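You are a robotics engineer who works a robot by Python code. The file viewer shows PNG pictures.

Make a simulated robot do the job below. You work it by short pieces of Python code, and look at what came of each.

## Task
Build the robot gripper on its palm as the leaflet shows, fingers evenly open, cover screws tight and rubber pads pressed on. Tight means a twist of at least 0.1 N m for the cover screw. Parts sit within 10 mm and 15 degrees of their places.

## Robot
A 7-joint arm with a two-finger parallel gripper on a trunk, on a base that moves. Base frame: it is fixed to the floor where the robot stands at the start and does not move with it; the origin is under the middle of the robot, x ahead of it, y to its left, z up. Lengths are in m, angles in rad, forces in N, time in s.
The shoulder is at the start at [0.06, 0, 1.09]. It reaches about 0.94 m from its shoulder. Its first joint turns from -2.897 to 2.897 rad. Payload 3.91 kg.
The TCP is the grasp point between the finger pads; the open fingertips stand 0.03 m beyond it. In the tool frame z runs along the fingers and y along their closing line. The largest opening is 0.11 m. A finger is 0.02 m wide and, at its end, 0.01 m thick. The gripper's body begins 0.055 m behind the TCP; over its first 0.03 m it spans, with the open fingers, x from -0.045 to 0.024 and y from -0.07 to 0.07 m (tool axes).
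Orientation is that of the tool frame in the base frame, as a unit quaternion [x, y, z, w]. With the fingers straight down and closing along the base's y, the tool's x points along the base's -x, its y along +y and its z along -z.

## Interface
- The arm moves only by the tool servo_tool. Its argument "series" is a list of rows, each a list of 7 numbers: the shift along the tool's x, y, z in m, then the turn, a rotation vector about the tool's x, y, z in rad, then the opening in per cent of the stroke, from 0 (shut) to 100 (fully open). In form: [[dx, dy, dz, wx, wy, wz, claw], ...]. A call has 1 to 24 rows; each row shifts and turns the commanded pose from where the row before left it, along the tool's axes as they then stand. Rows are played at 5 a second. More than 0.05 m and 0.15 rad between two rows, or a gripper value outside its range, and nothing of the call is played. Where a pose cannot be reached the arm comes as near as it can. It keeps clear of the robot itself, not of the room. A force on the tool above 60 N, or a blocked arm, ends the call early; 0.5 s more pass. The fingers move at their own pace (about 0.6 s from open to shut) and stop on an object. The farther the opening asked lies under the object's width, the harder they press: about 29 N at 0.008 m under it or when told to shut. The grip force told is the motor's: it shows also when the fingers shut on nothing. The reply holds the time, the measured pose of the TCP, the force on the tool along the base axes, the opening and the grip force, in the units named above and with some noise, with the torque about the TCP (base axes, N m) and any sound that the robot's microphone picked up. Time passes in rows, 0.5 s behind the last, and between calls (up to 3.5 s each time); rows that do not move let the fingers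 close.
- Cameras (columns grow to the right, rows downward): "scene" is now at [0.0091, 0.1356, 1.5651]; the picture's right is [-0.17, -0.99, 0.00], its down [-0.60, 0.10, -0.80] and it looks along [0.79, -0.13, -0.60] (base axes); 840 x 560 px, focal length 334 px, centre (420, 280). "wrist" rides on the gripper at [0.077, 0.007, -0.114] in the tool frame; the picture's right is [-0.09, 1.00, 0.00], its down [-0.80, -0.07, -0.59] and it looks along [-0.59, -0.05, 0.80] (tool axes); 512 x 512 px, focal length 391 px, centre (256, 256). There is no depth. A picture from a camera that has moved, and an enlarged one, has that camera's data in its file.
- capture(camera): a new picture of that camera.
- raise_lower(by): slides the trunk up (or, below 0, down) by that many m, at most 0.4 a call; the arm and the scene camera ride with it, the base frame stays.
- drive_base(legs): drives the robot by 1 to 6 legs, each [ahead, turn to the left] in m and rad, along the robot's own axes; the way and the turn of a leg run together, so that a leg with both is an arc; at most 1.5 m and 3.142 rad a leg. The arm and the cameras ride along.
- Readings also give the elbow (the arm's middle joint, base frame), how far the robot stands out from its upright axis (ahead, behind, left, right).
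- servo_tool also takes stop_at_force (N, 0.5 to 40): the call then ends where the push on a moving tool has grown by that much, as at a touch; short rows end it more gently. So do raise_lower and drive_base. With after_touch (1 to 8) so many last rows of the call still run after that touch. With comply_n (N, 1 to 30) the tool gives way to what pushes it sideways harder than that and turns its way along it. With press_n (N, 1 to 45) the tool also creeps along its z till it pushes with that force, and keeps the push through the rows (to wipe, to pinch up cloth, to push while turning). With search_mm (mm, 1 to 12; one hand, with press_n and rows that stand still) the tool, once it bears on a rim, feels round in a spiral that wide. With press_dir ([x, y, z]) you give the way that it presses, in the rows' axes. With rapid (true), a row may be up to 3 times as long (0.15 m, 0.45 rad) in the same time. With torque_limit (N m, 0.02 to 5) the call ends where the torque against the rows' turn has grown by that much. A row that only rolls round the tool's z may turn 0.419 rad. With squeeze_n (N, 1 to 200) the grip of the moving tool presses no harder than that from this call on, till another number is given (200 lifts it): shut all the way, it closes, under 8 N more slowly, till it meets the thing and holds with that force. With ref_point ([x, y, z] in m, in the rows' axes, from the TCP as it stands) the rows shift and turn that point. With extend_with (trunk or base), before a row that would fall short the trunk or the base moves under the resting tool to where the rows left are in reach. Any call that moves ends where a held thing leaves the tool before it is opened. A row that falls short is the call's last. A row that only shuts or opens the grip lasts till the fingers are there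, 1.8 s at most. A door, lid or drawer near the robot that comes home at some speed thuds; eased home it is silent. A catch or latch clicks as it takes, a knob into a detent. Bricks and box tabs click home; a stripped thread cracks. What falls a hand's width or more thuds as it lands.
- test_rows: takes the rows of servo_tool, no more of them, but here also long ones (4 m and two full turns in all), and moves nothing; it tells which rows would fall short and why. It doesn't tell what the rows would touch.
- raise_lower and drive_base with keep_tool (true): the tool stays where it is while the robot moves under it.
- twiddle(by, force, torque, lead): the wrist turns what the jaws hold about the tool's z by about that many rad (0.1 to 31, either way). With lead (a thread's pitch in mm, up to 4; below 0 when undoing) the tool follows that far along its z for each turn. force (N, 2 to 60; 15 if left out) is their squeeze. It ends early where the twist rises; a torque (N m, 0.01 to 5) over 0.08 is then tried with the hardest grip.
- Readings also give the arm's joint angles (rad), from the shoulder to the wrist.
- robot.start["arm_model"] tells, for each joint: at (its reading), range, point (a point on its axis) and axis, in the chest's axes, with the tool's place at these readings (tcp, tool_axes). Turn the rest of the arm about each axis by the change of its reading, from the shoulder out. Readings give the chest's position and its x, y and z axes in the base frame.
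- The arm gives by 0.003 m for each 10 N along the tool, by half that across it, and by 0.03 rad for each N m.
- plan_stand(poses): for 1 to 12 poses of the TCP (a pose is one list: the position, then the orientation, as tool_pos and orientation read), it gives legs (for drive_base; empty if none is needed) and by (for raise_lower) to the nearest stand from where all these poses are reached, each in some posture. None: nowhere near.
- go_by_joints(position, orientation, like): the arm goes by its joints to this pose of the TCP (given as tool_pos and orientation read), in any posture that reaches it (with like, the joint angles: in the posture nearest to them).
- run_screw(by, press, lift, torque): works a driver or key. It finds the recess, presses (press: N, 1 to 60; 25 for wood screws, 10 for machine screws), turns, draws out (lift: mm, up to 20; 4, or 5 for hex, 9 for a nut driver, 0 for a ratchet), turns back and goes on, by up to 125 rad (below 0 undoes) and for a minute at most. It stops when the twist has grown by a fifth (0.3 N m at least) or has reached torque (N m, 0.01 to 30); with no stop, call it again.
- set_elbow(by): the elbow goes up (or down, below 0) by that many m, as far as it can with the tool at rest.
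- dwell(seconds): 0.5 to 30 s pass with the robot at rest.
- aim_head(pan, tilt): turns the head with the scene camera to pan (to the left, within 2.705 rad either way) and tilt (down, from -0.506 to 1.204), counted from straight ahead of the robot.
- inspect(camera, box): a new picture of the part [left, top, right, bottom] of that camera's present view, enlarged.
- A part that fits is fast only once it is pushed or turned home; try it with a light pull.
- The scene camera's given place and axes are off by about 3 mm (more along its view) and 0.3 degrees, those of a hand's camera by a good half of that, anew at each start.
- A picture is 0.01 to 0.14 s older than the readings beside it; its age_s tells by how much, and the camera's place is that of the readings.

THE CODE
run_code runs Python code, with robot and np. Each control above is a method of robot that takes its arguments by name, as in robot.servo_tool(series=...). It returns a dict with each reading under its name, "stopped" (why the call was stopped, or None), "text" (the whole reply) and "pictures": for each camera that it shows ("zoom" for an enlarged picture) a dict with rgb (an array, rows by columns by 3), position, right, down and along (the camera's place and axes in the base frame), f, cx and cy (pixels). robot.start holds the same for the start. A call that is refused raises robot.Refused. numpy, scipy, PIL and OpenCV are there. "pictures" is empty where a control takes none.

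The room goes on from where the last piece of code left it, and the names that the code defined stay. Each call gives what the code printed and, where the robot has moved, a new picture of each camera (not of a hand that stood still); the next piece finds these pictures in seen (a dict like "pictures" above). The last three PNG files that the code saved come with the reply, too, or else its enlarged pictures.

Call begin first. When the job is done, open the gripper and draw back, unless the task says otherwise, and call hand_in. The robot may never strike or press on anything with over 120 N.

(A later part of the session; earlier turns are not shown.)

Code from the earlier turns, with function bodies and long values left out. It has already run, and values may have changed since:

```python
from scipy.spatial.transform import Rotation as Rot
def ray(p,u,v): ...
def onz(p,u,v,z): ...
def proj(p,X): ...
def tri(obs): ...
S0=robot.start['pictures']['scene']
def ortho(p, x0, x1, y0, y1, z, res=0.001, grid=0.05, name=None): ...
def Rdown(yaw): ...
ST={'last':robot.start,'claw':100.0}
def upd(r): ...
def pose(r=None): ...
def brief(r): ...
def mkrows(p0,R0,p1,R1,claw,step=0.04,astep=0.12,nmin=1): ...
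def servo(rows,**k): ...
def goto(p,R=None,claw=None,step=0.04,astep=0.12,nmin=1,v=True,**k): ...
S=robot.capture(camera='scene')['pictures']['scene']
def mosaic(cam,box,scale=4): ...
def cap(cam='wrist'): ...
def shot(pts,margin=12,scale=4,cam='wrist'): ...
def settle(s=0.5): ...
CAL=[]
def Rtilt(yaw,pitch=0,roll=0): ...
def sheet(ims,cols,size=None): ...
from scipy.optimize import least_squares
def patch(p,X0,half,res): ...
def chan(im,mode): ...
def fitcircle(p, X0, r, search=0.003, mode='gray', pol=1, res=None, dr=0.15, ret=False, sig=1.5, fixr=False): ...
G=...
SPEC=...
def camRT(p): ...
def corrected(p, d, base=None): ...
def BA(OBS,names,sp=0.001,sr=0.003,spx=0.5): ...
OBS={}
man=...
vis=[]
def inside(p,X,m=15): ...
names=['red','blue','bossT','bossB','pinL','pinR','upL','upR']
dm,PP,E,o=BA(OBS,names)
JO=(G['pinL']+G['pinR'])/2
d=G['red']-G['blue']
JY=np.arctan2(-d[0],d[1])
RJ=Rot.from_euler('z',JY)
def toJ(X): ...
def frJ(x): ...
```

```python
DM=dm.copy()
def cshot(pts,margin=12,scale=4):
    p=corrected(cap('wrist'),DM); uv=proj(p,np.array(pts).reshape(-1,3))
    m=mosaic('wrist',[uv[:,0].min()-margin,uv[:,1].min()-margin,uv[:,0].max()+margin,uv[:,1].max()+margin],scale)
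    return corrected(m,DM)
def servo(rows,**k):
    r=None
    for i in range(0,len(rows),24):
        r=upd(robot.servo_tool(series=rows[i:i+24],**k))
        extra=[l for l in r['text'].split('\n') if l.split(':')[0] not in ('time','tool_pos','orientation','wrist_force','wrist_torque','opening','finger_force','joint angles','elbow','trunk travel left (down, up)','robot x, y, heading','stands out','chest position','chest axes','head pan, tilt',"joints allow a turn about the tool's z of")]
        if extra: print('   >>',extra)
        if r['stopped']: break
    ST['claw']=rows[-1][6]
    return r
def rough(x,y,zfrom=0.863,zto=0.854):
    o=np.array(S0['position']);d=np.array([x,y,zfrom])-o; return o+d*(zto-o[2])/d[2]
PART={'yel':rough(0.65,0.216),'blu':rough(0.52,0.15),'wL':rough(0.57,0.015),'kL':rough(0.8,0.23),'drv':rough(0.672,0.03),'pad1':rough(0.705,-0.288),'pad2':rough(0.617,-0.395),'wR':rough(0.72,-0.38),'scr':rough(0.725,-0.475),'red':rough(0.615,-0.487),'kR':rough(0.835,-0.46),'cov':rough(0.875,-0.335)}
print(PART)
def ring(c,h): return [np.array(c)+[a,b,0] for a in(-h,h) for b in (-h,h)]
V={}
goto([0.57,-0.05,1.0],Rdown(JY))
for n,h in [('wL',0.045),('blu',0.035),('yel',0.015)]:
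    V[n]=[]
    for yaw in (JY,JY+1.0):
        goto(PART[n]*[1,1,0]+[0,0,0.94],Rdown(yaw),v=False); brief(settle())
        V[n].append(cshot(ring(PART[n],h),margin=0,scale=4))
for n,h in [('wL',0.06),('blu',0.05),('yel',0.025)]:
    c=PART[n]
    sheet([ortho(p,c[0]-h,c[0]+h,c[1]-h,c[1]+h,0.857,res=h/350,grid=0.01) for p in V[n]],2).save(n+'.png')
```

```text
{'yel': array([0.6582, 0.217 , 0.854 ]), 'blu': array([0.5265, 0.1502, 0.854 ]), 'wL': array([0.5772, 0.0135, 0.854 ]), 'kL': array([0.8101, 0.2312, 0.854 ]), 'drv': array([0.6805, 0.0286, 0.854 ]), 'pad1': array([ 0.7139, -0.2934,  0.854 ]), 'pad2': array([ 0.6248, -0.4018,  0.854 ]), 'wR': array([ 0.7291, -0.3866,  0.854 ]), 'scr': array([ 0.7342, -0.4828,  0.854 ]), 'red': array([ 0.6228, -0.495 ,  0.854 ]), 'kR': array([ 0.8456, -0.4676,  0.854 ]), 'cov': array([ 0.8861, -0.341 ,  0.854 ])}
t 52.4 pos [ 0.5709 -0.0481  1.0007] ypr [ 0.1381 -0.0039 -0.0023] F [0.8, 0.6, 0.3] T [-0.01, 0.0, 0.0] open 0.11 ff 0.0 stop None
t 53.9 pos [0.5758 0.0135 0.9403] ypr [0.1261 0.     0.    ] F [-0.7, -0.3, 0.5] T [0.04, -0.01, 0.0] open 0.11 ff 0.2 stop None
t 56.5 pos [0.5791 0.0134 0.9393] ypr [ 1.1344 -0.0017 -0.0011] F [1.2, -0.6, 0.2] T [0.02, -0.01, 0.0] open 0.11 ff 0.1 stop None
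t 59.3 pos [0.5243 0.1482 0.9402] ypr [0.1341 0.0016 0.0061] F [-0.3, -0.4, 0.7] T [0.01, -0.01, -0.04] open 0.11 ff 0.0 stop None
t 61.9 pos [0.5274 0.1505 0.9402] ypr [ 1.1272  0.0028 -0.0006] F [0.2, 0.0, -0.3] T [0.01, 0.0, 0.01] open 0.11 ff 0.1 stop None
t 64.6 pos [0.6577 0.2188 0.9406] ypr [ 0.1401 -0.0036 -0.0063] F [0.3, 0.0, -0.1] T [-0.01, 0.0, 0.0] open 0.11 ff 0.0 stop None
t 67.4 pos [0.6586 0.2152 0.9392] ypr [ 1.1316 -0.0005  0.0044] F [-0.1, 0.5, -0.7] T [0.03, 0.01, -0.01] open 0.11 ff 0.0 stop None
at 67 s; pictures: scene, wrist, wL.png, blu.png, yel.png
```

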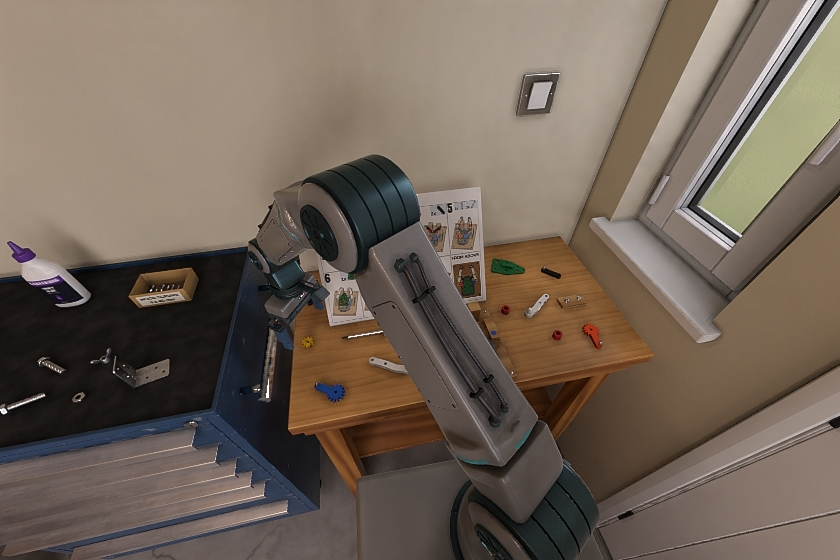

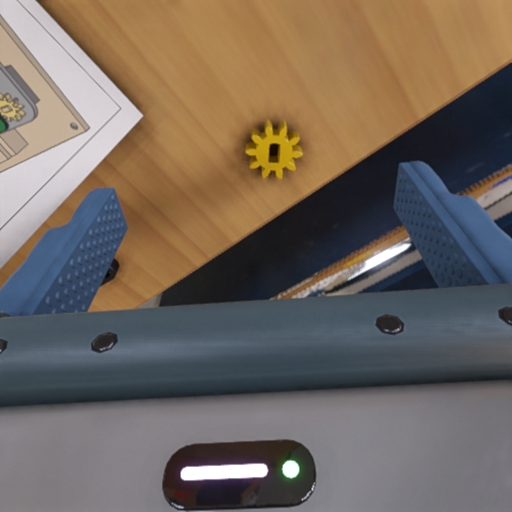

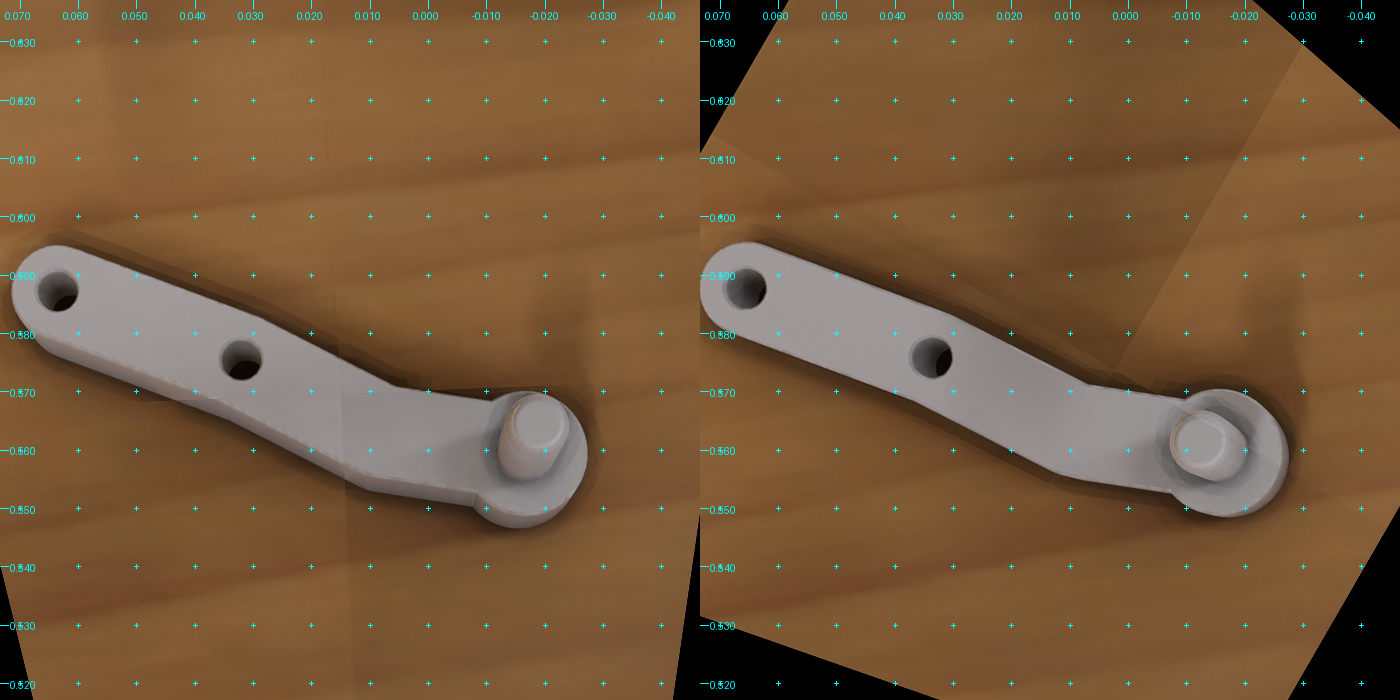

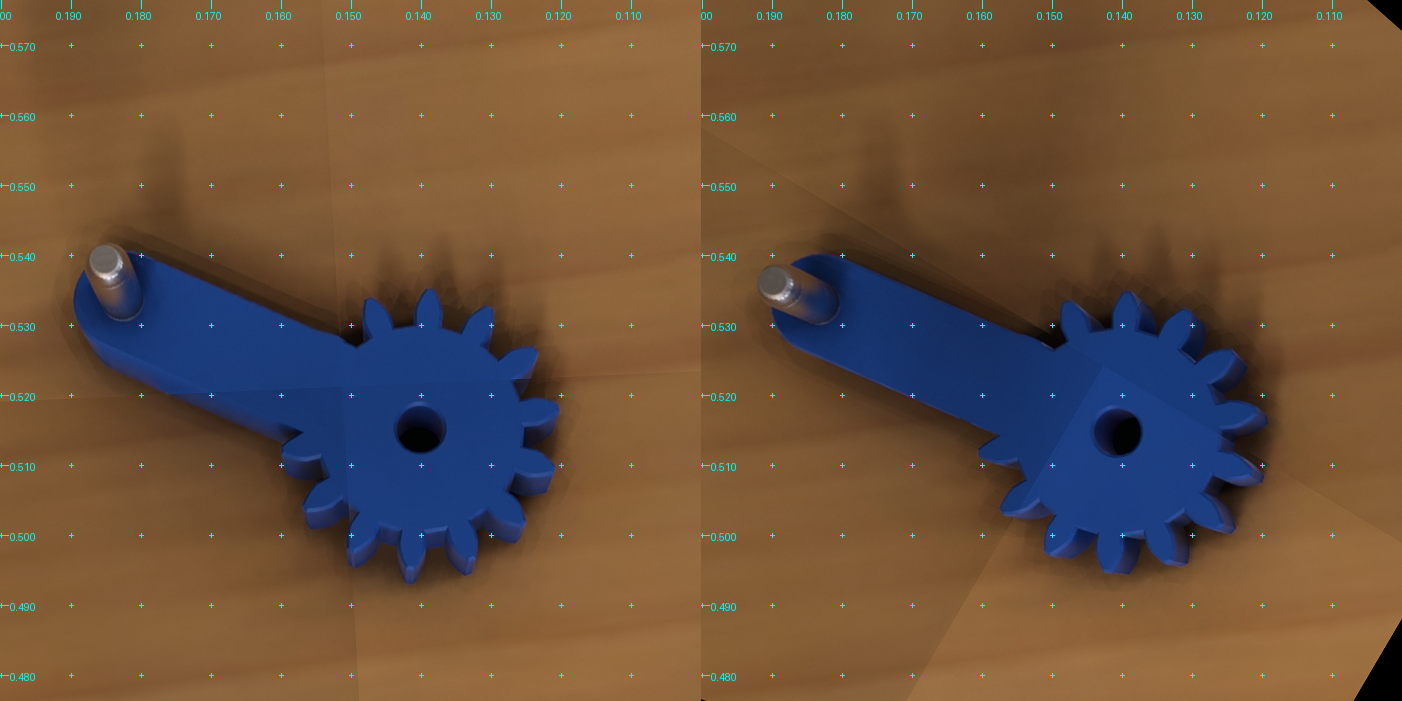

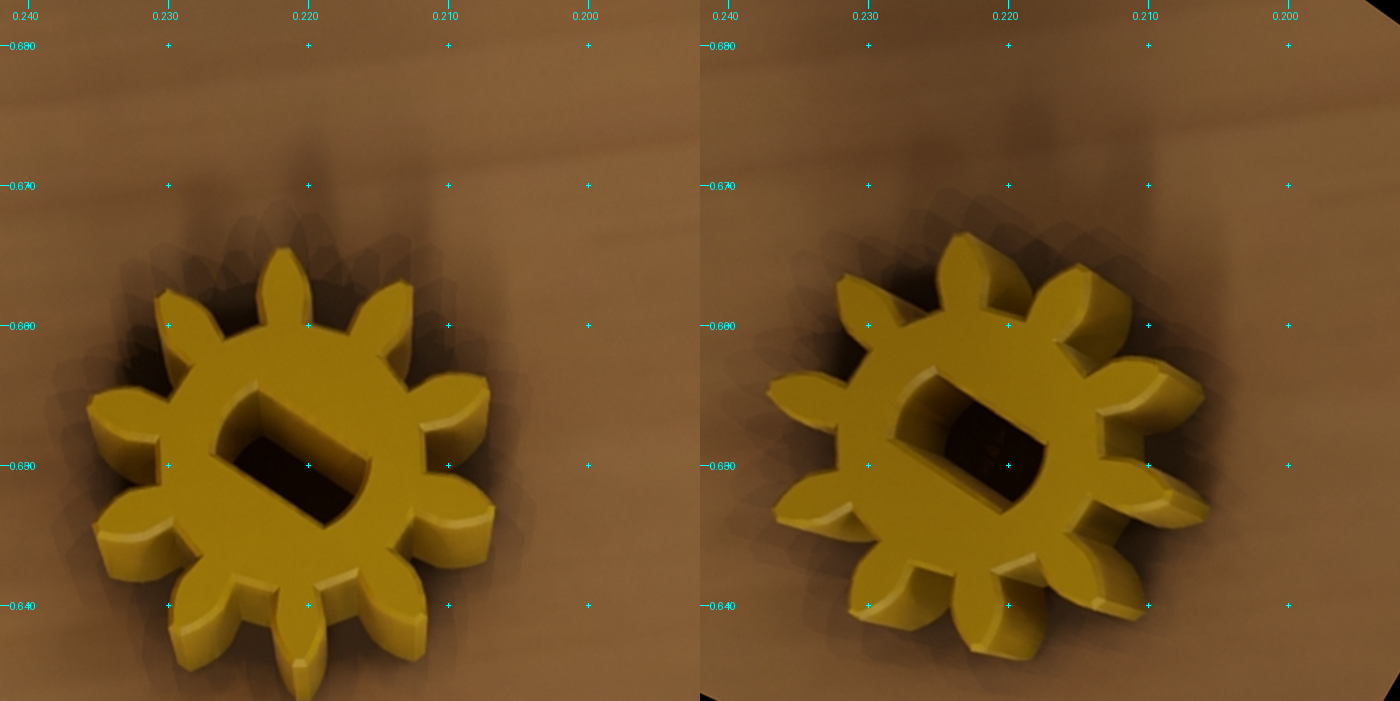

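```python
for n,a,b in [('cabFR',(297,398),(218,411)),('cabBR',(293,270),(250,247)),('hTop',(318,302),(285,275)),('hBot',(328,392),(268,400))]:
    print(n,tri([(S0,*a),(S,*b)]))
goto([0.66,0.22,1.02],Rdown(JY),v=False)
V['kL']=[]
goto([0.70,0.23,1.02],Rdown(JY),v=False); brief(settle())
V['kL'].append(cshot(ring(PART['kL'],0.04),margin=0,scale=4)); w1=corrected(cap(),DM)
print(ST['last']['text'])
sheet([w1['rgb'],V['kL'][0]['rgb']],2).save('a.png')
c=PART['kL'];h=0.06
ortho(V['kL'][0],c[0]-h,c[0]+h,c[1]-h,c[1]+h,0.858,res=h/350,grid=0.01).save('b.png')
```

```text
cabFR (array([0.4467, 0.3187, 0.9599]), [np.float64(0.0020358106459542587), np.float64(0.0020358106459541)])
cabBR (array([0.8916, 0.3789, 0.9742]), [np.float64(0.0005113469971694749), np.float64(0.0005113469971691657)])
hTop (array([0.9472, 0.3434, 0.8014]), [np.float64(0.00689386651695463), np.float64(0.006893866516954708)])
hBot (array([0.4988, 0.2685, 0.8883]), [np.float64(0.0016443364910957569), np.float64(0.0016443364910955938)])
t 71.0 pos [0.6986 0.2296 1.0202] ypr [ 0.1321 -0.0021  0.0019] F [-0.8, -0.6, 0.0] T [-0.01, 0.02, -0.02] open 0.11 ff 0.0 stop None
time: 71.0
tool_pos: [0.6986, 0.2296, 1.0202]
orientation: [-0.066, 0.998, 0.001, 0.001]
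wrist_force: [-0.8, -0.6, 0.0]
mean force: [-0.2, -0.28, -0.17]
wrist_torque: [-0.01, 0.02, -0.02]
opening: 0.11
finger_force: 0.0
joint angles: [-0.696, 0.695, -0.147, 1.377, 0.105, 1.075, 0.489]
elbow: [0.439, 0.0387, 1.3555]
trunk travel left (down, up): [-0.535, 0.075]
robot x, y, heading: [0.1787, -0.1552, 0.087]
stands out: [0.607, 0.251, 0.41, 0.258]
chest position: [0.1797, -0.1569, 1.0893]
chest axes: [[0.996, 0.0895, 0.0], [-0.0895, 0.996, -0.0002], [0.0, 0.0002, 1.0]]
head pan, tilt: [-0.168, 0.799]
at 71 s; pictures: scene, wrist, a.png, b.png
```

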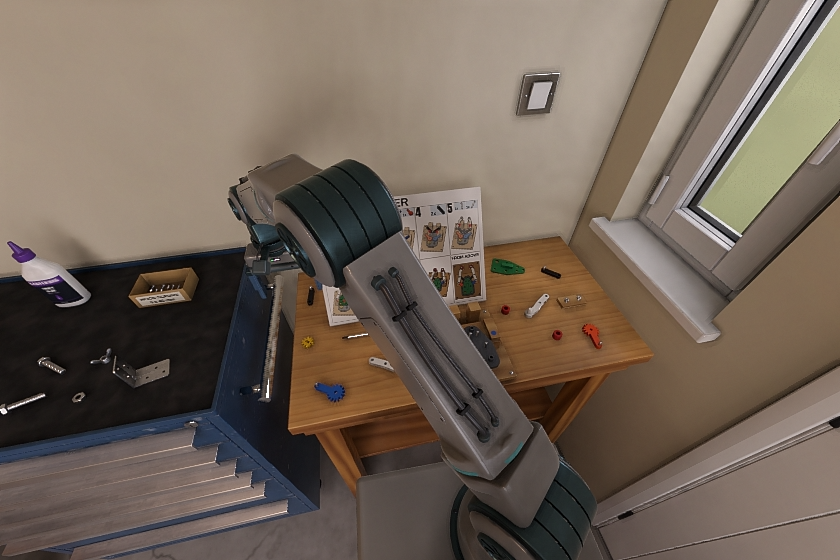

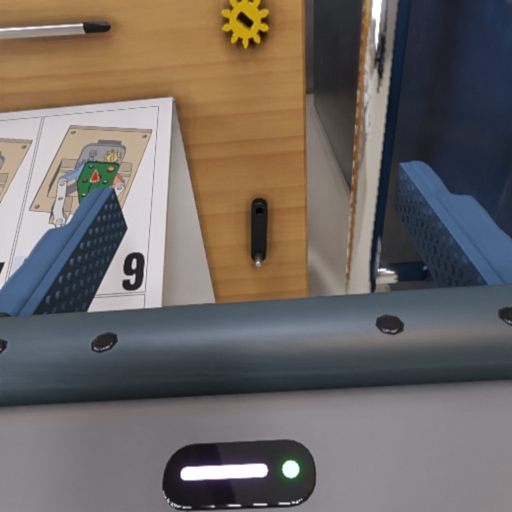

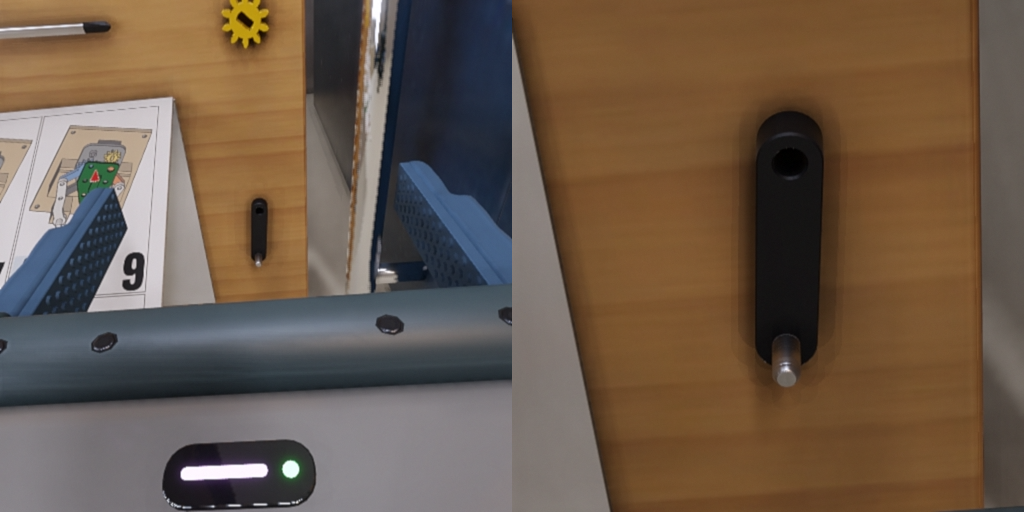

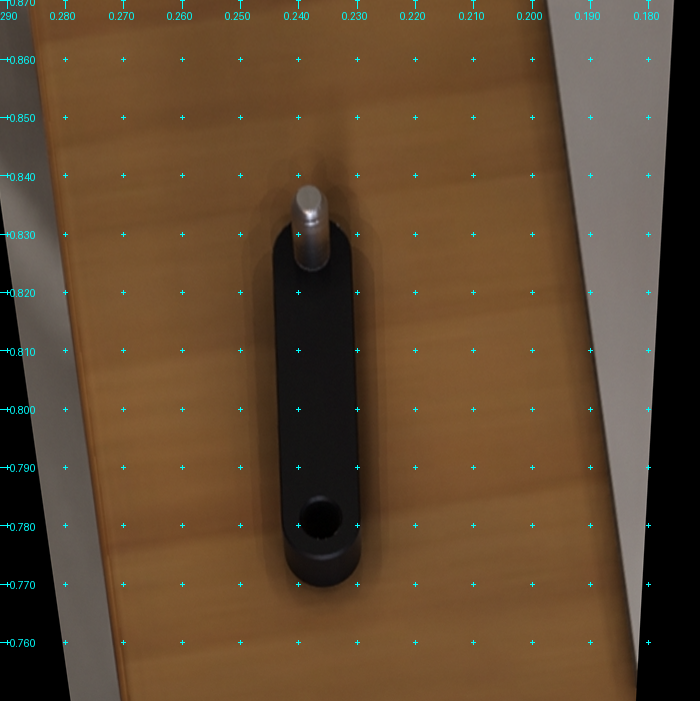

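```python
goto([0.6,0.2,1.03],Rdown(JY),v=False)
goto([0.6,-0.39,1.02],Rdown(JY),v=False)
for n,h,pos in [('red',0.035,[0.62,-0.47,0.95]),('pad2',0.012,[0.62,-0.40,0.95]),('scr',0.035,[0.70,-0.45,0.95]),('wR',0.045,[0.70,-0.39,0.95])]:
    V[n]=[]
    goto(pos,Rdown(JY),v=False); brief(settle())
    V[n].append(cshot(ring(PART[n],h),margin=0,scale=4))
ims=[]
for n,h in [('red',0.05),('pad2',0.025),('scr',0.05),('wR',0.06)]:
    c=PART[n]
    ims.append(ortho(V[n][0],c[0]-h,c[0]+h,c[1]-h,c[1]+h,0.859,res=h/350,grid=0.01))
sheet(ims,2).save('a.png')
```

```text
t 77.0 pos [ 0.6178 -0.4689  0.9532] ypr [ 0.1241  0.0021 -0.0019] F [-0.9, 0.4, 0.2] T [0.0, 0.01, -0.01] open 0.11 ff 0.1 stop None
t 78.3 pos [ 0.6203 -0.401   0.9479] ypr [ 0.1321  0.0021 -0.0019] F [0.2, -0.8, -0.5] T [0.0, 0.01, 0.04] open 0.11 ff 0.1 stop None
t 79.8 pos [ 0.6991 -0.4516  0.9495] ypr [ 0.1321 -0.0021  0.0019] F [-0.9, -0.6, -0.4] T [0.01, -0.03, -0.02] open 0.11 ff 0.0 stop None
t 81.1 pos [ 0.6994 -0.391   0.9518] ypr [ 0.1321 -0.004  -0.0003] F [-0.4, -0.2, -1.2] T [-0.03, 0.01, 0.02] open 0.11 ff 0.0 stop None
at 81 s; pictures: scene, wrist, a.png
```

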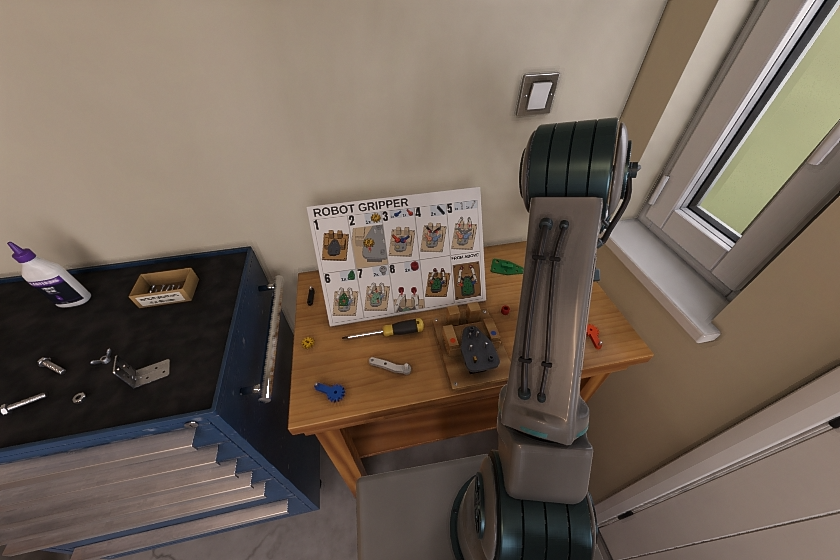

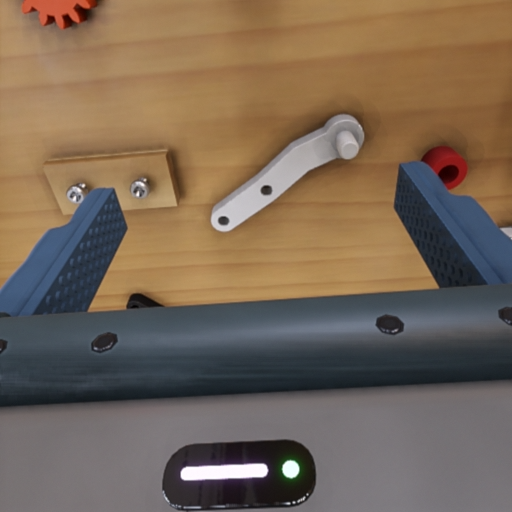

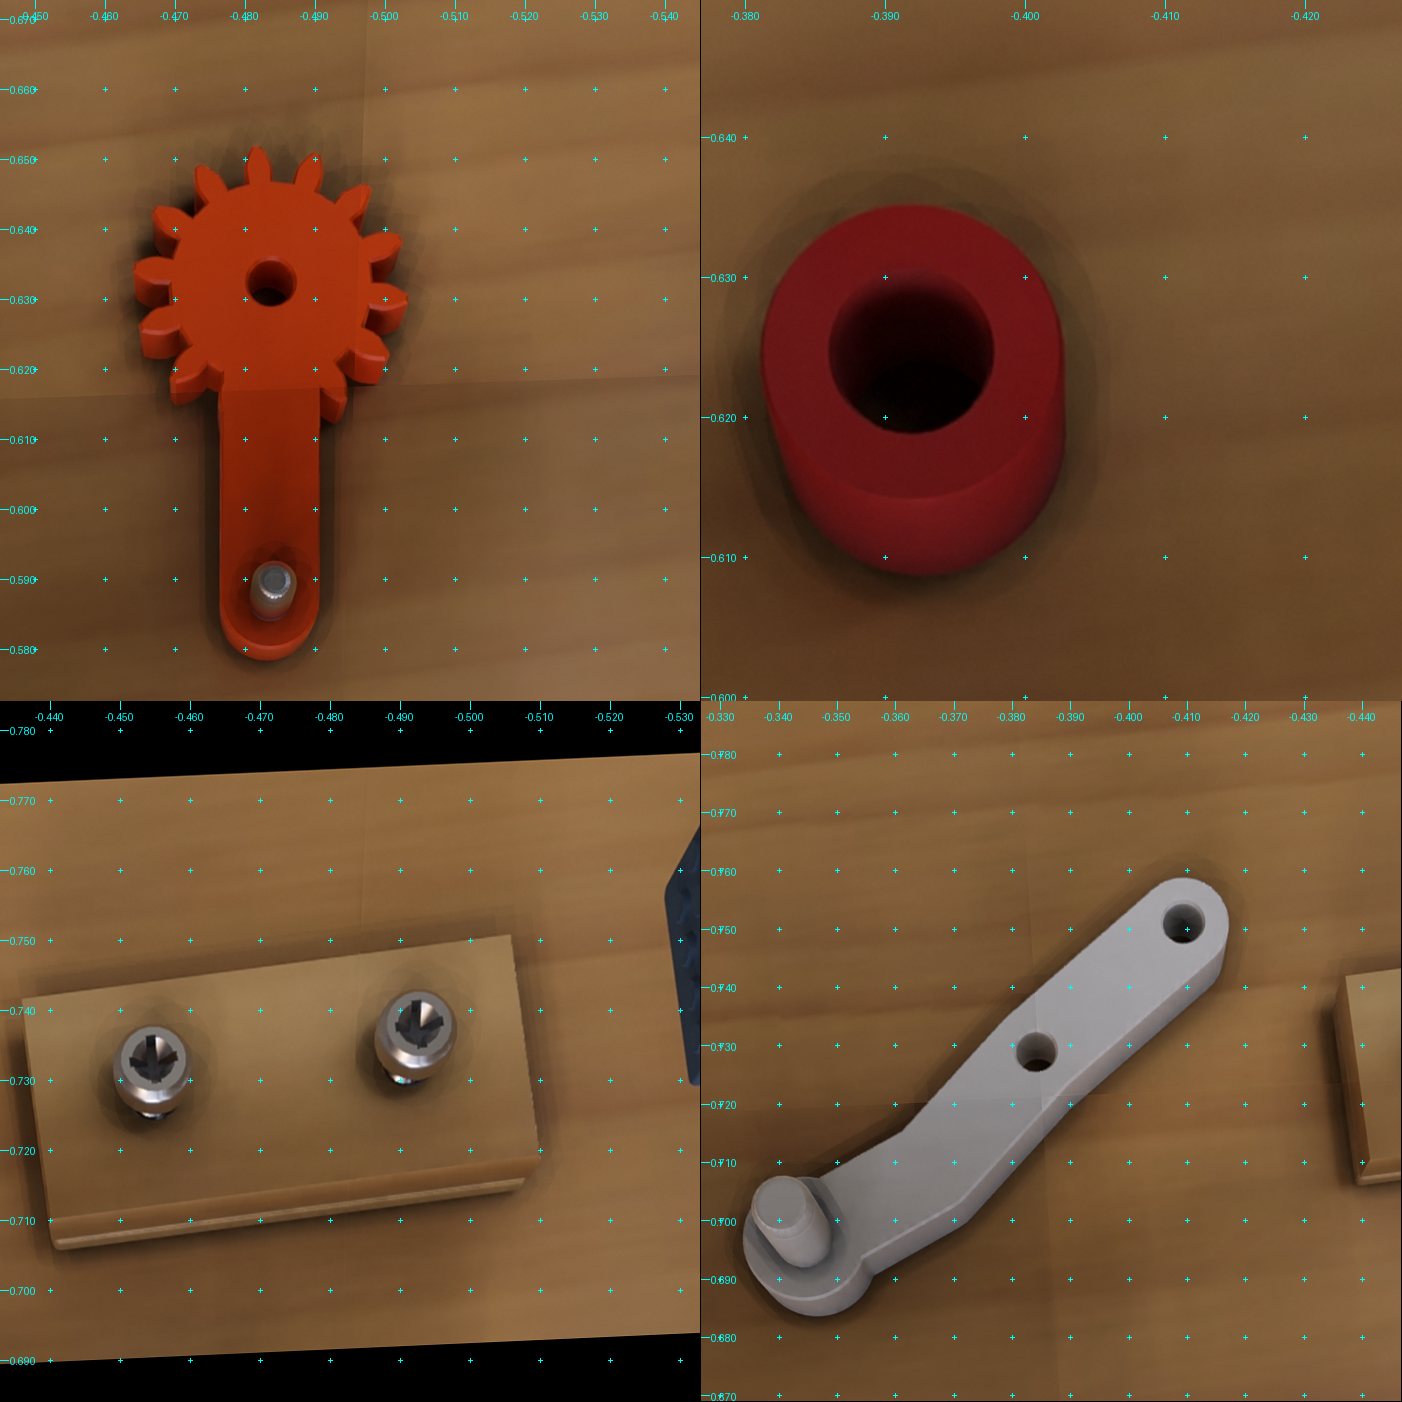

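```python
print('sill',tri([(S0,577,236),(S,591,219)]))
print('tableBR',tri([(S0,551,254),(S,560,236)]))
print('tableFR',onz(S,653,355,0.85), 'tableFL',onz(S,289,430,0.85),'tableBL',onz(S,299,272,0.85))
for z in (0.95,1.0,1.05): print(onz(S,591,219,z),onz(S,699,336,z))
goto([0.78,-0.39,0.99],Rdown(JY),v=False); brief(settle())
for n,h in [('kR',0.035),('cov',0.055)]:
    V[n]=[cshot(ring(PART[n],h),margin=0,scale=4)]
ims=[]
for n,h in [('kR',0.05),('cov',0.07)]:
    c=PART[n]
    ims.append(ortho(V[n][0],c[0]-h,c[0]+h,c[1]-h,c[1]+h,0.857,res=h/350,grid=0.01))
sheet(ims,2).save('a.png')
print(ST['last']['text'])
```

```text
sill (array([ 0.9419, -0.5854,  0.974 ]), [np.float64(0.000969894478798936), np.float64(0.0009698944787989857)])
tableBR (array([ 1.0244, -0.5613,  0.8482]), [np.float64(0.00011862263666388568), np.float64(0.00011862263666424817)])
tableFR [ 0.5581 -0.6135  0.85  ] tableFL [0.4482 0.2259 0.85  ] tableBL [0.9151 0.2854 0.85  ]
[ 0.9748 -0.6084  0.95  ] [ 0.5404 -0.6548  0.95  ]
[ 0.9081 -0.5596  1.    ] [ 0.5097 -0.6022  1.    ]
[ 0.8414 -0.5108  1.05  ] [ 0.4791 -0.5495  1.05  ]
t 82.7 pos [ 0.781  -0.387   0.9876] ypr [0.1341 0.     0.    ] F [0.5, -0.9, -0.4] T [0.03, 0.0, 0.02] open 0.11 ff 0.0 stop None
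time: 82.7
tool_pos: [0.781, -0.387, 0.9876]
orientation: [-0.067, 0.998, 0.0, 0.0]
wrist_force: [0.5, -0.9, -0.4]
mean force: [0.09, -0.22, 0.03]
wrist_torque: [0.03, 0.0, 0.02]
opening: 0.11
finger_force: 0.0
joint angles: [0.211, 0.757, -0.461, 1.435, 0.361, 1.035, -0.792]
elbow: [0.5207, -0.2027, 1.3408]
trunk travel left (down, up): [-0.535, 0.075]
robot x, y, heading: [0.1787, -0.1552, 0.087]
stands out: [0.636, 0.251, 0.258, 0.354]
chest position: [0.1794, -0.1574, 1.0888]
chest axes: [[0.996, 0.0895, -0.0001], [-0.0895, 0.996, 0.0], [0.0001, 0.0, 1.0]]
head pan, tilt: [-0.168, 0.799]
at 83 s; pictures: scene, wrist, a.png
```

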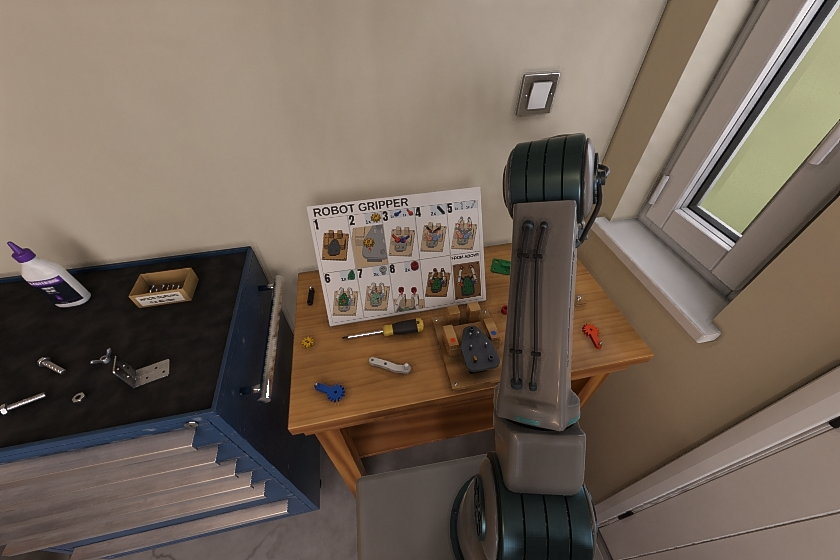

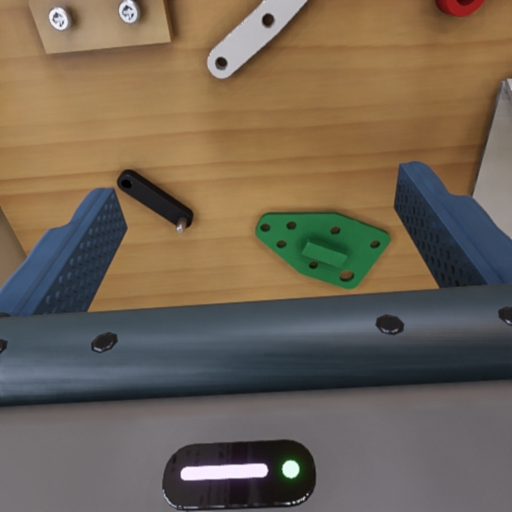

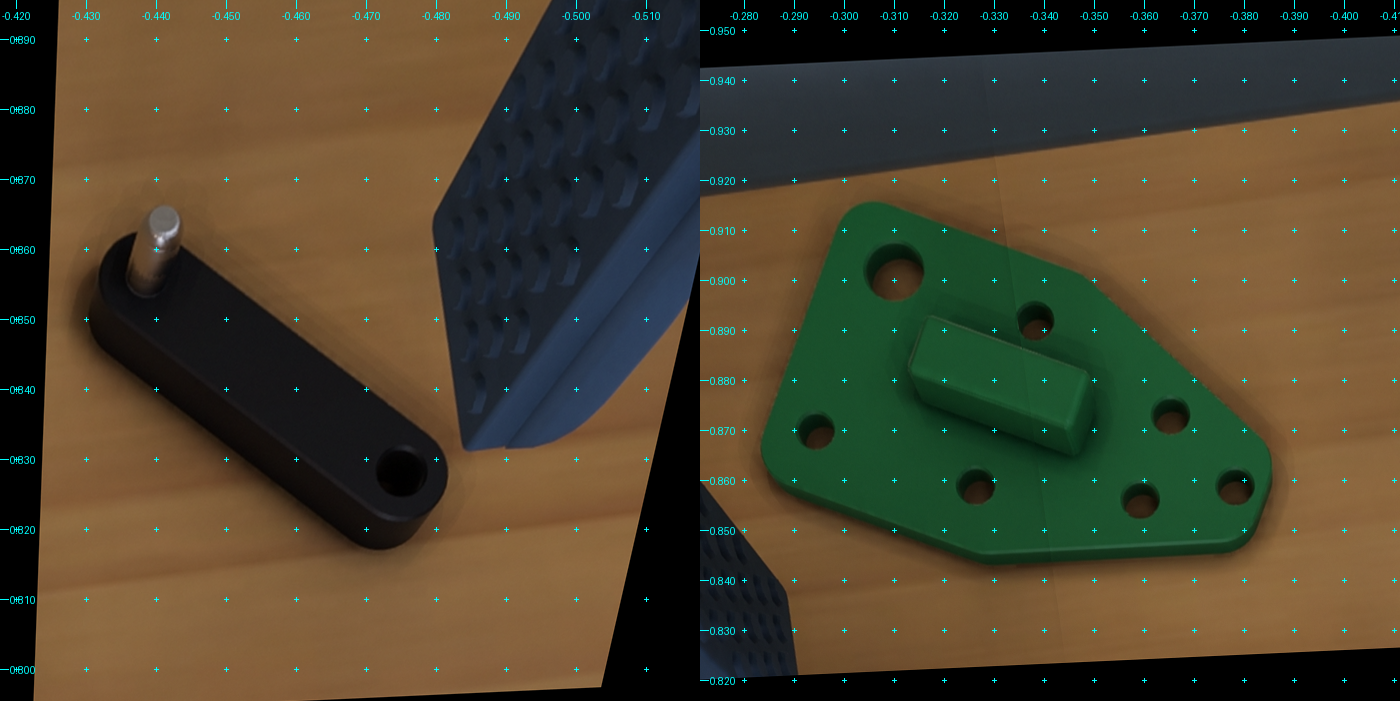

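```python
ST['cmd']=pose()
STD=('time','tool_pos','orientation','wrist_force','wrist_torque','opening','finger_force','joint angles','elbow','trunk travel left (down, up)','robot x, y, heading','stands out','chest position','chest axes','head pan, tilt',"joints allow a turn about the tool's z of",'mean force')
def extra(r):
    e=[l for l in r['text'].split('\n') if l.split(':')[0] not in STD]
    if e: print('   >>',e)
    return e
def resync(): ST['cmd']=pose()
def servo(rows,**k):
    r=None
    for i in range(0,len(rows),24):
        r=upd(robot.servo_tool(series=rows[i:i+24],**k)); e=extra(r)
        p,R=ST['cmd']
        ref=np.array(k.get('ref_point',[0,0,0]),float)
        for w in rows[i:i+24]:
            pr=p+R.apply(ref)+R.apply(w[:3]); R=R*Rot.from_rotvec(w[3:6]); p=pr-R.apply(ref)
        pm,Rm=pose()
        if r['stopped'] or 'press_n' in k or 'comply_n' in k or np.linalg.norm(pm-p)>0.006 or (Rm*R.inv()).magnitude()>0.03:
            resync(); ST['dev']=True
        else:
            ST['cmd']=(p,R); ST['dev']=False
        if r['stopped'] or any('short' in x for x in e): break
    ST['claw']=rows[-1][6]
    return r
def blend(g=0.25):
    p,R=ST['cmd'];pm,Rm=pose()
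    ST['cmd']=(p+g*(pm-p),Rot.from_rotvec(g*(Rm*R.inv()).as_rotvec())*R)
def goto(p,R=None,claw=None,step=0.04,astep=0.12,nmin=1,v=True,bl=True,**k):
    p0,R0=ST['cmd']
    if R is None: R=R0
    if claw is None: claw=ST['claw']
    r=servo(mkrows(p0,R0,p,R,claw,step,astep,nmin),**k)
    if bl and np.linalg.norm(np.array(p)-p0)>0.03 and not ST['dev']: blend()
    if v: brief(r)
    return r
def mv(dp=(0,0,0),dr=(0,0,0),about=None,claw=None,**k):
    # world-frame relative move; turn about world point 'about' (given relative to the TCP)
    p0,R0=ST['cmd']; dR=Rot.from_rotvec(dr); a=np.zeros(3) if about is None else np.array(about)
    return goto(p0+np.array(dp)+a-dR.apply(a),dR*R0,claw=claw,bl=False,**k)
def grip(width,n=1,**k):
    r=servo([[0,0,0,0,0,0,float(np.clip(width/0.11*100,0,100))]]*n,**k); brief(r); return r
goto([0.65,-0.35,1.0],Rdown(JY))
goto([0.60,-0.33,0.93],Rdown(JY))
FI=[]
for w in (0.05,0.015):
    grip(w); settle()
    FI.append(corrected(mosaic('wrist',[128,110,384,238],4),DM))
sheet([p['rgb'] for p in FI],1).save('a.png')
p,R=pose(); print(R.inv().apply(FI[0]['position']-p), R.inv().apply([FI[0]['right'],FI[0]['down'],FI[0]['along']]))
```

```text
t 83.9 pos [ 0.6508 -0.3509  1.0017] ypr [ 0.1341  0.0001 -0.002 ] F [0.9, -0.1, 0.1] T [0.01, 0.03, 0.0] open 0.11 ff 0.1 stop None
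t 85.0 pos [ 0.6005 -0.3303  0.9318] ypr [ 0.1341  0.0021 -0.0019] F [0.0, -0.2, -0.1] T [0.01, 0.01, 0.0] open 0.11 ff 0.1 stop None
t 85.7 pos [ 0.6006 -0.3303  0.932 ] ypr [ 0.1341  0.0021 -0.0019] F [-0.3, -1.0, -0.5] T [0.03, 0.01, -0.05] open 0.0507 ff 0.0 stop None
t 86.8 pos [ 0.6006 -0.3302  0.9319] ypr [ 0.1341  0.0021 -0.0019] F [0.2, 0.5, 0.0] T [0.01, 0.0, 0.0] open 0.0144 ff 0.0 stop None
[ 0.0751  0.0068 -0.1134] [[-0.0878  0.9961 -0.0019]
 [-0.8012 -0.0718 -0.5941]
 [-0.5919 -0.0506  0.8044]]
at 87 s; pictures: scene, wrist, a.png
```

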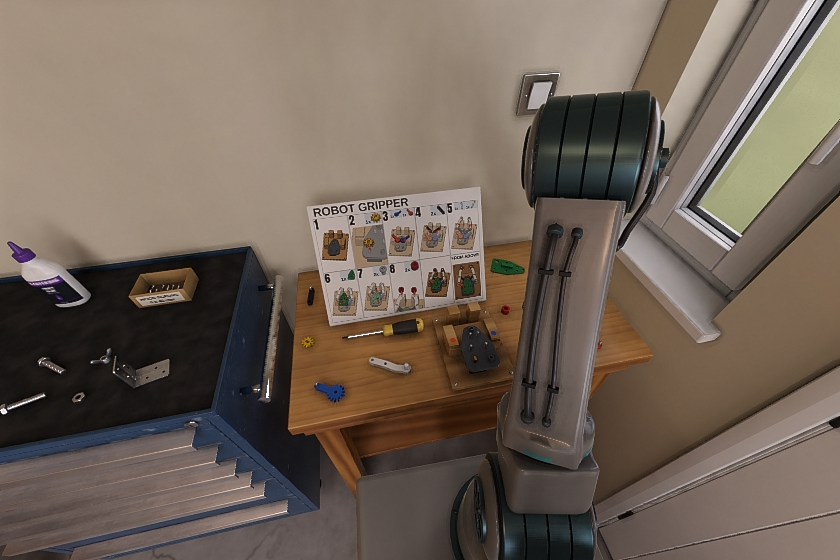

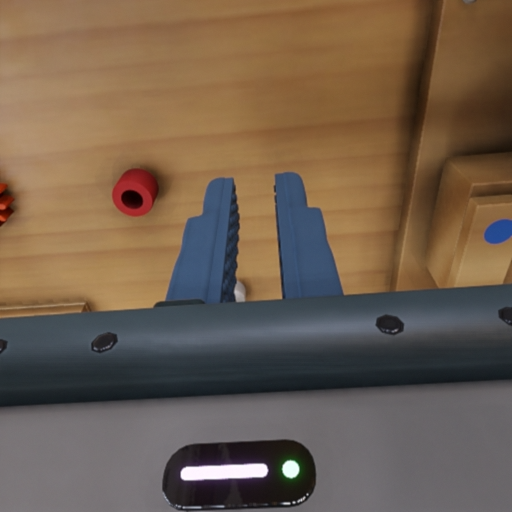

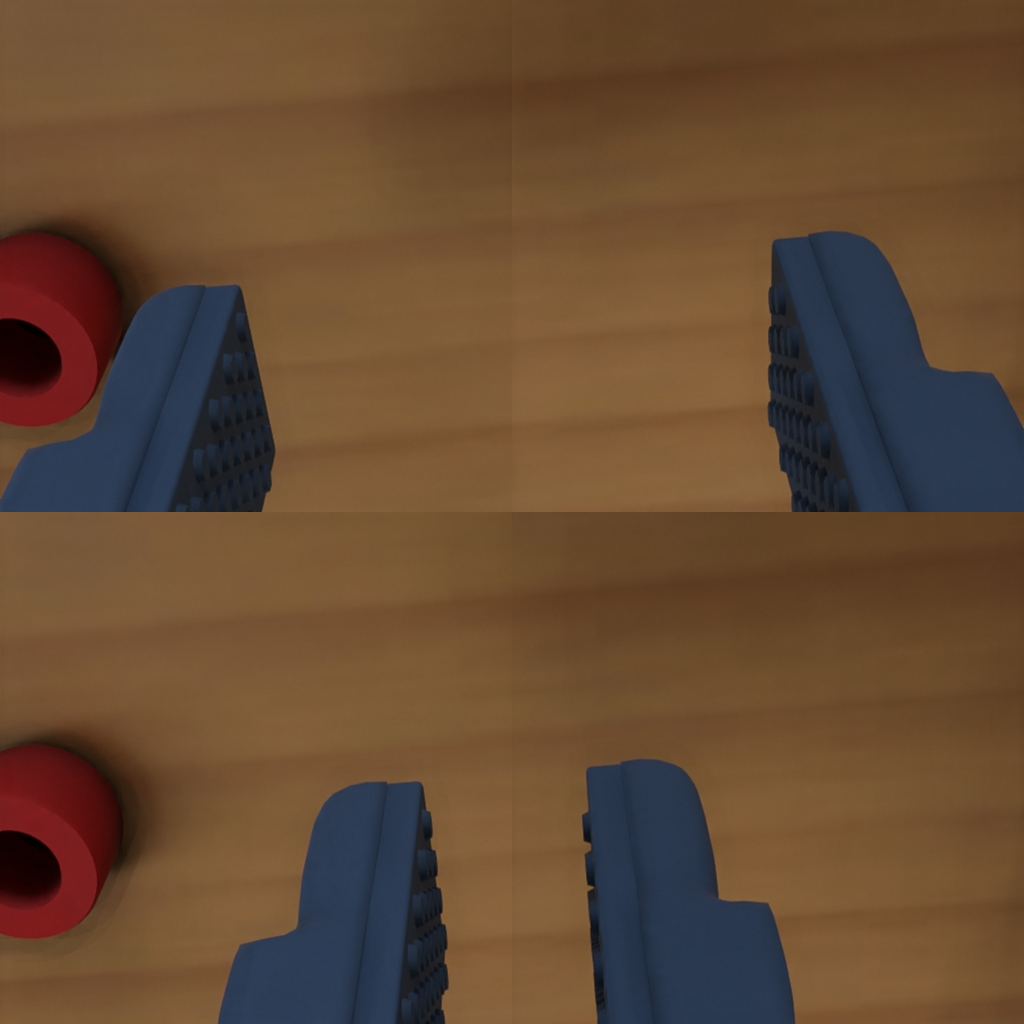

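```python
allp=[corrected(p,DM) for p in CAL]+[p for l in V.values() for p in l]
tp=[];tr=[]
for p in allp:
    pt,Rt=p['tool']; t,R=camRT(p); tp.append(Rt.inv().apply(t-pt)); tr.append((Rt.inv()*Rot.from_matrix(R)).as_quat())
TCp=np.mean(tp,0); TCR=Rot.from_quat(tr).mean(); print(TCp,np.std(tp,0),TCR.as_matrix())
def intool(p):
    q=dict(p); M=TCR.as_matrix(); q.update(position=TCp,right=M[:,0],down=M[:,1],along=M[:,2]); return q
def toolof(p):
    t,R=camRT(p); Rt=Rot.from_matrix(R)*TCR.inv(); return t-Rt.apply(TCp),Rt
a=intool(FI[0]);b=intool(FI[1])
for q,pts in [(a,[(238,286),(275,452),(774,240)]),(b,[(421,782-512),(587,768-512)])]:
    for u,v in pts: print(onz(q,u,v,0.03))
def onx(p,u,v,x):
    o,d=ray(p,u,v); return o+d*(x-o[0])/d[0]
print('step',onx(b,240,945-512,0.01),onx(b,298,930-512,0.01),onx(b,768,905-512,0.01),onx(b,718,898-512,0.01))
goto([0.60,-0.33,0.89],Rdown(JY))
r=mv([0,0,-0.02],step=0.002,stop_at_force=3)
brief(settle()); print(ST['last']['mean force'])
```

```text
[ 0.0753  0.0062 -0.1135] [0.0009 0.0008 0.0009] [[-0.0877 -0.8017 -0.5913]
 [ 0.9961 -0.0709 -0.0517]
 [-0.0005 -0.5935  0.8048]]
[ 0.0091 -0.027   0.03  ]
[-0.0104 -0.0268  0.03  ]
[0.0093 0.0263 0.03  ]
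[ 0.0092 -0.0086  0.03  ]
[0.0093 0.0079 0.03  ]
step [ 0.01   -0.0223 -0.0007] [ 0.01   -0.0176  0.0011] [ 0.01    0.0217 -0.0008] [0.01   0.0178 0.001 ]
t 88.2 pos [ 0.5999 -0.3291  0.8904] ypr [0.1341 0.002  0.0001] F [-0.1, 0.9, -0.1] T [-0.01, 0.02, -0.01] open 0.0144 ff 0.0 stop None
   >> ["stopped in row 8: the force on the tool changed by as much as was asked; the commanded pose now lies on the row's line, as far along as the tool got"]
t 90.2 pos [ 0.5996 -0.3291  0.8796] ypr [0.1341 0.002  0.0001] F [0.2, -0.3, 0.5] T [-0.03, 0.02, -0.01] open 0.0144 ff 0.2 stop stopped in row 8: the force on the tool changed by as much as was asked; the commanded pose now lies on the row's line, as far along as the tool got
t 90.8 pos [ 0.5996 -0.3291  0.8796] ypr [0.1341 0.002  0.0001] F [0.2, -0.5, -0.4] T [0.02, -0.02, -0.02] open 0.0144 ff 0.1 stop None
[0.4, 0.28, 0.32]
at 91 s; pictures: scene, wrist
```

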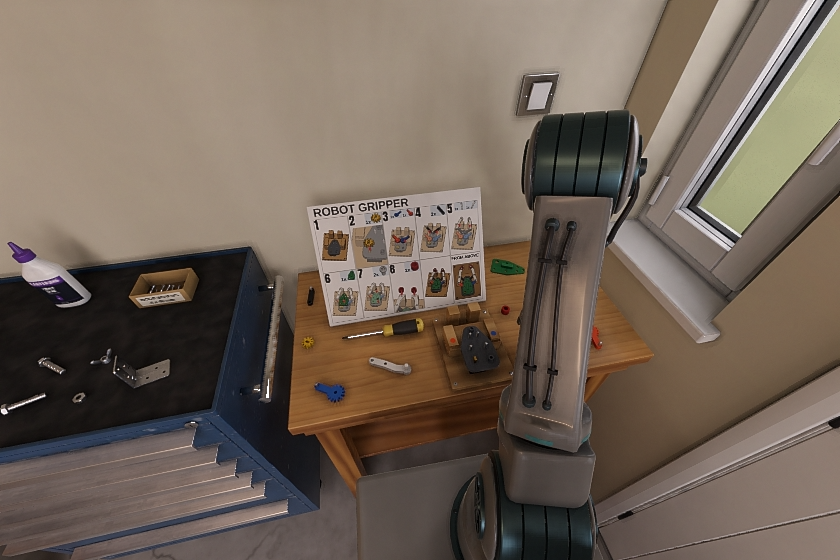

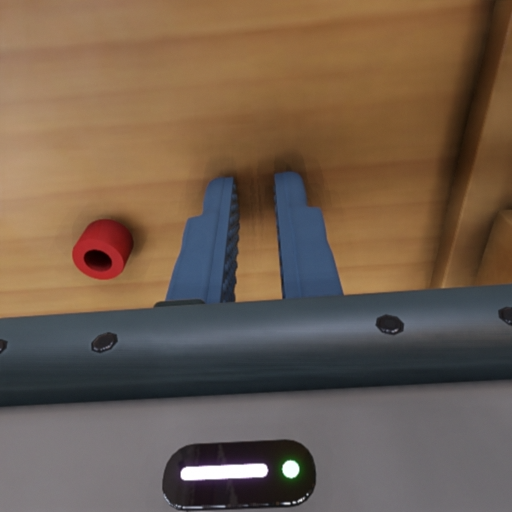

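```python
mv([0,0,0.09])
goto(frJ([-0.01,0,0.975]),Rdown(JY),claw=100); settle()
JF={'red':(0.0065,'red',1),'blue':(0.0065,'blue',1),'bossT':(0.0031,'log',-1),'bossB':(0.0031,'log',-1)}
def locate(p,names=('red','blue','bossT','bossB'),sp=0.001,sr=0.002,v=False):
    obs={}
    for n in names:
        if inside(p,G[n],20):
            r_,m,pol=JF[n]; o=fitcircle(p,G[n],r_,0.003,m,pol,dr=0.06)
            if o['q']>0.7: obs[n]=o['uv']
    def res(e):
        q=corrected(p,e); return np.concatenate([(proj(q,G[n])-obs[n])/0.4 for n in obs]+[e[:3]/sp,e[3:]/sr])
    o=least_squares(res,np.zeros(6),x_scale=0.001,loss='soft_l1')
    if v: print(list(obs),'corr',o.x*1000,'res',np.round(o.fun[:-6]*0.4,1))
    return corrected(p,o.x)
def ypr(R): return (R*Rot.from_quat([0,1,0,0]).inv()).as_euler('ZYX')
def report():
    p=cshot([G[n] for n in JF],margin=15,scale=3.2); q=locate(p)
    a,Ra=toolof(p);b,Rb=toolof(q);c,Rc=pose();d,Rd=ST['cmd']
    f=lambda x,R:toJ(x+R.apply([0,0,0.04]))*1000
    print('cmd',f(d,Rd).round(2),'read',f(c,Rc).round(2),'camread',f(a,Ra).round(2),'vis',f(b,Rb).round(2),'ypr',ypr(Rd).round(4),ypr(Rb).round(4))
report();report()
for d in ([0.0005,0,0],[0.0005,0,0],[-0.0005,0,0],[0,0.0005,0],[0,0.0005,0],[0,-0.001,0],[0,0,-0.01],[0,0,0.01]):
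    mv(RJ.apply(d),v=False); print(d); report()
```

```text
t 91.8 pos [ 0.6004 -0.3309  0.9696] ypr [ 0.1341  0.0021 -0.0019] F [-0.8, -0.2, -0.1] T [0.0, 0.02, -0.02] open 0.0144 ff 0.1 stop None
t 93.2 pos [ 0.568  -0.1827  0.9755] ypr [ 0.1321  0.0001 -0.002 ] F [-0.7, 0.1, 0.1] T [-0.01, 0.02, 0.03] open 0.1101 ff 0.2 stop None
cmd [ -9.41  -0.53 935.13] read [ -7.62  -2.02 935.4 ] camread [ -7.92  -2.76 934.38] vis [ -8.49  -2.06 934.6 ] ypr [ 0.1321  0.     -0.0005] [ 0.1344  0.0022 -0.0014]
cmd [ -9.41  -0.53 935.13] read [ -7.62  -2.02 935.4 ] camread [ -7.92  -2.76 934.38] vis [ -8.5   -2.06 934.6 ] ypr [ 0.1321  0.     -0.0005] [ 0.1343  0.0021 -0.0014]
[0.0005, 0, 0]
cmd [ -8.91  -0.53 935.13] read [ -8.62  -0.46 934.7 ] camread [ -8.6   -0.62 935.01] vis [ -8.25  -1.06 934.56] ypr [ 0.1321  0.     -0.0005] [ 0.1348  0.0016 -0.0016]
[0.0005, 0, 0]
cmd [ -8.41  -0.53 935.13] read [ -8.5   -1.89 935.2 ] camread [ -9.32  -1.44 935.51] vis [ -8.44  -1.83 934.43] ypr [ 0.1321  0.     -0.0005] [ 0.1348  0.0005 -0.0014]
[-0.0005, 0, 0]
cmd [ -8.91  -0.53 935.13] read [ -8.41  -1.9  935.2 ] camread [ -9.33  -1.45 935.5 ] vis [ -8.42  -1.94 934.36] ypr [ 0.1321  0.     -0.0005] [ 0.1347  0.0006 -0.0016]
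[0, 0.0005, 0]
cmd [ -8.91  -0.03 935.13] read [ -9.38  -0.86 935.1 ] camread [ -8.21  -0.75 935.27] vis [ -8.17  -0.94 934.36] ypr [ 0.1321  0.     -0.0005] [ 0.1347  0.0014 -0.001 ]
[0, 0.0005, 0]
cmd [ -8.91   0.47 935.13] read [-11.14   0.28 935.6 ] camread [ -7.58  -0.23 935.65] vis [ -9.01  -0.61 934.23] ypr [ 0.1321  0.     -0.0005] [ 0.1348  0.0011 -0.0007]
[0, -0.001, 0]
cmd [ -8.91  -0.53 935.13] read [ -9.66  -1.45 934.2 ] camread [ -8.96  -1.48 933.99] vis [ -9.26  -1.48 934.12] ypr [ 0.1321  0.     -0.0005] [ 0.135   0.0003 -0.0007]
[0, 0, -0.01]
cmd [ -8.91  -0.53 925.13] read [ -9.71  -1.83 925.  ] camread [ -9.48  -0.84 924.79] vis [ -8.87  -1.73 924.52] ypr [ 0.1321  0.     -0.0005] [ 0.1347  0.0006 -0.0019]
[0, 0, 0.01]
cmd [ -8.91  -0.53 935.13] read [ -9.19  -1.69 933.9 ] camread [ -9.25   0.19 934.64] vis [ -9.55  -1.4  934.11] ypr [ 0.1321  0.     -0.0005] [ 0.1345  0.0013 -0.0013]
at 98 s; pictures: scene, wrist, 262_zoom.png, 263_zoom.png, 264_zoom.png
```

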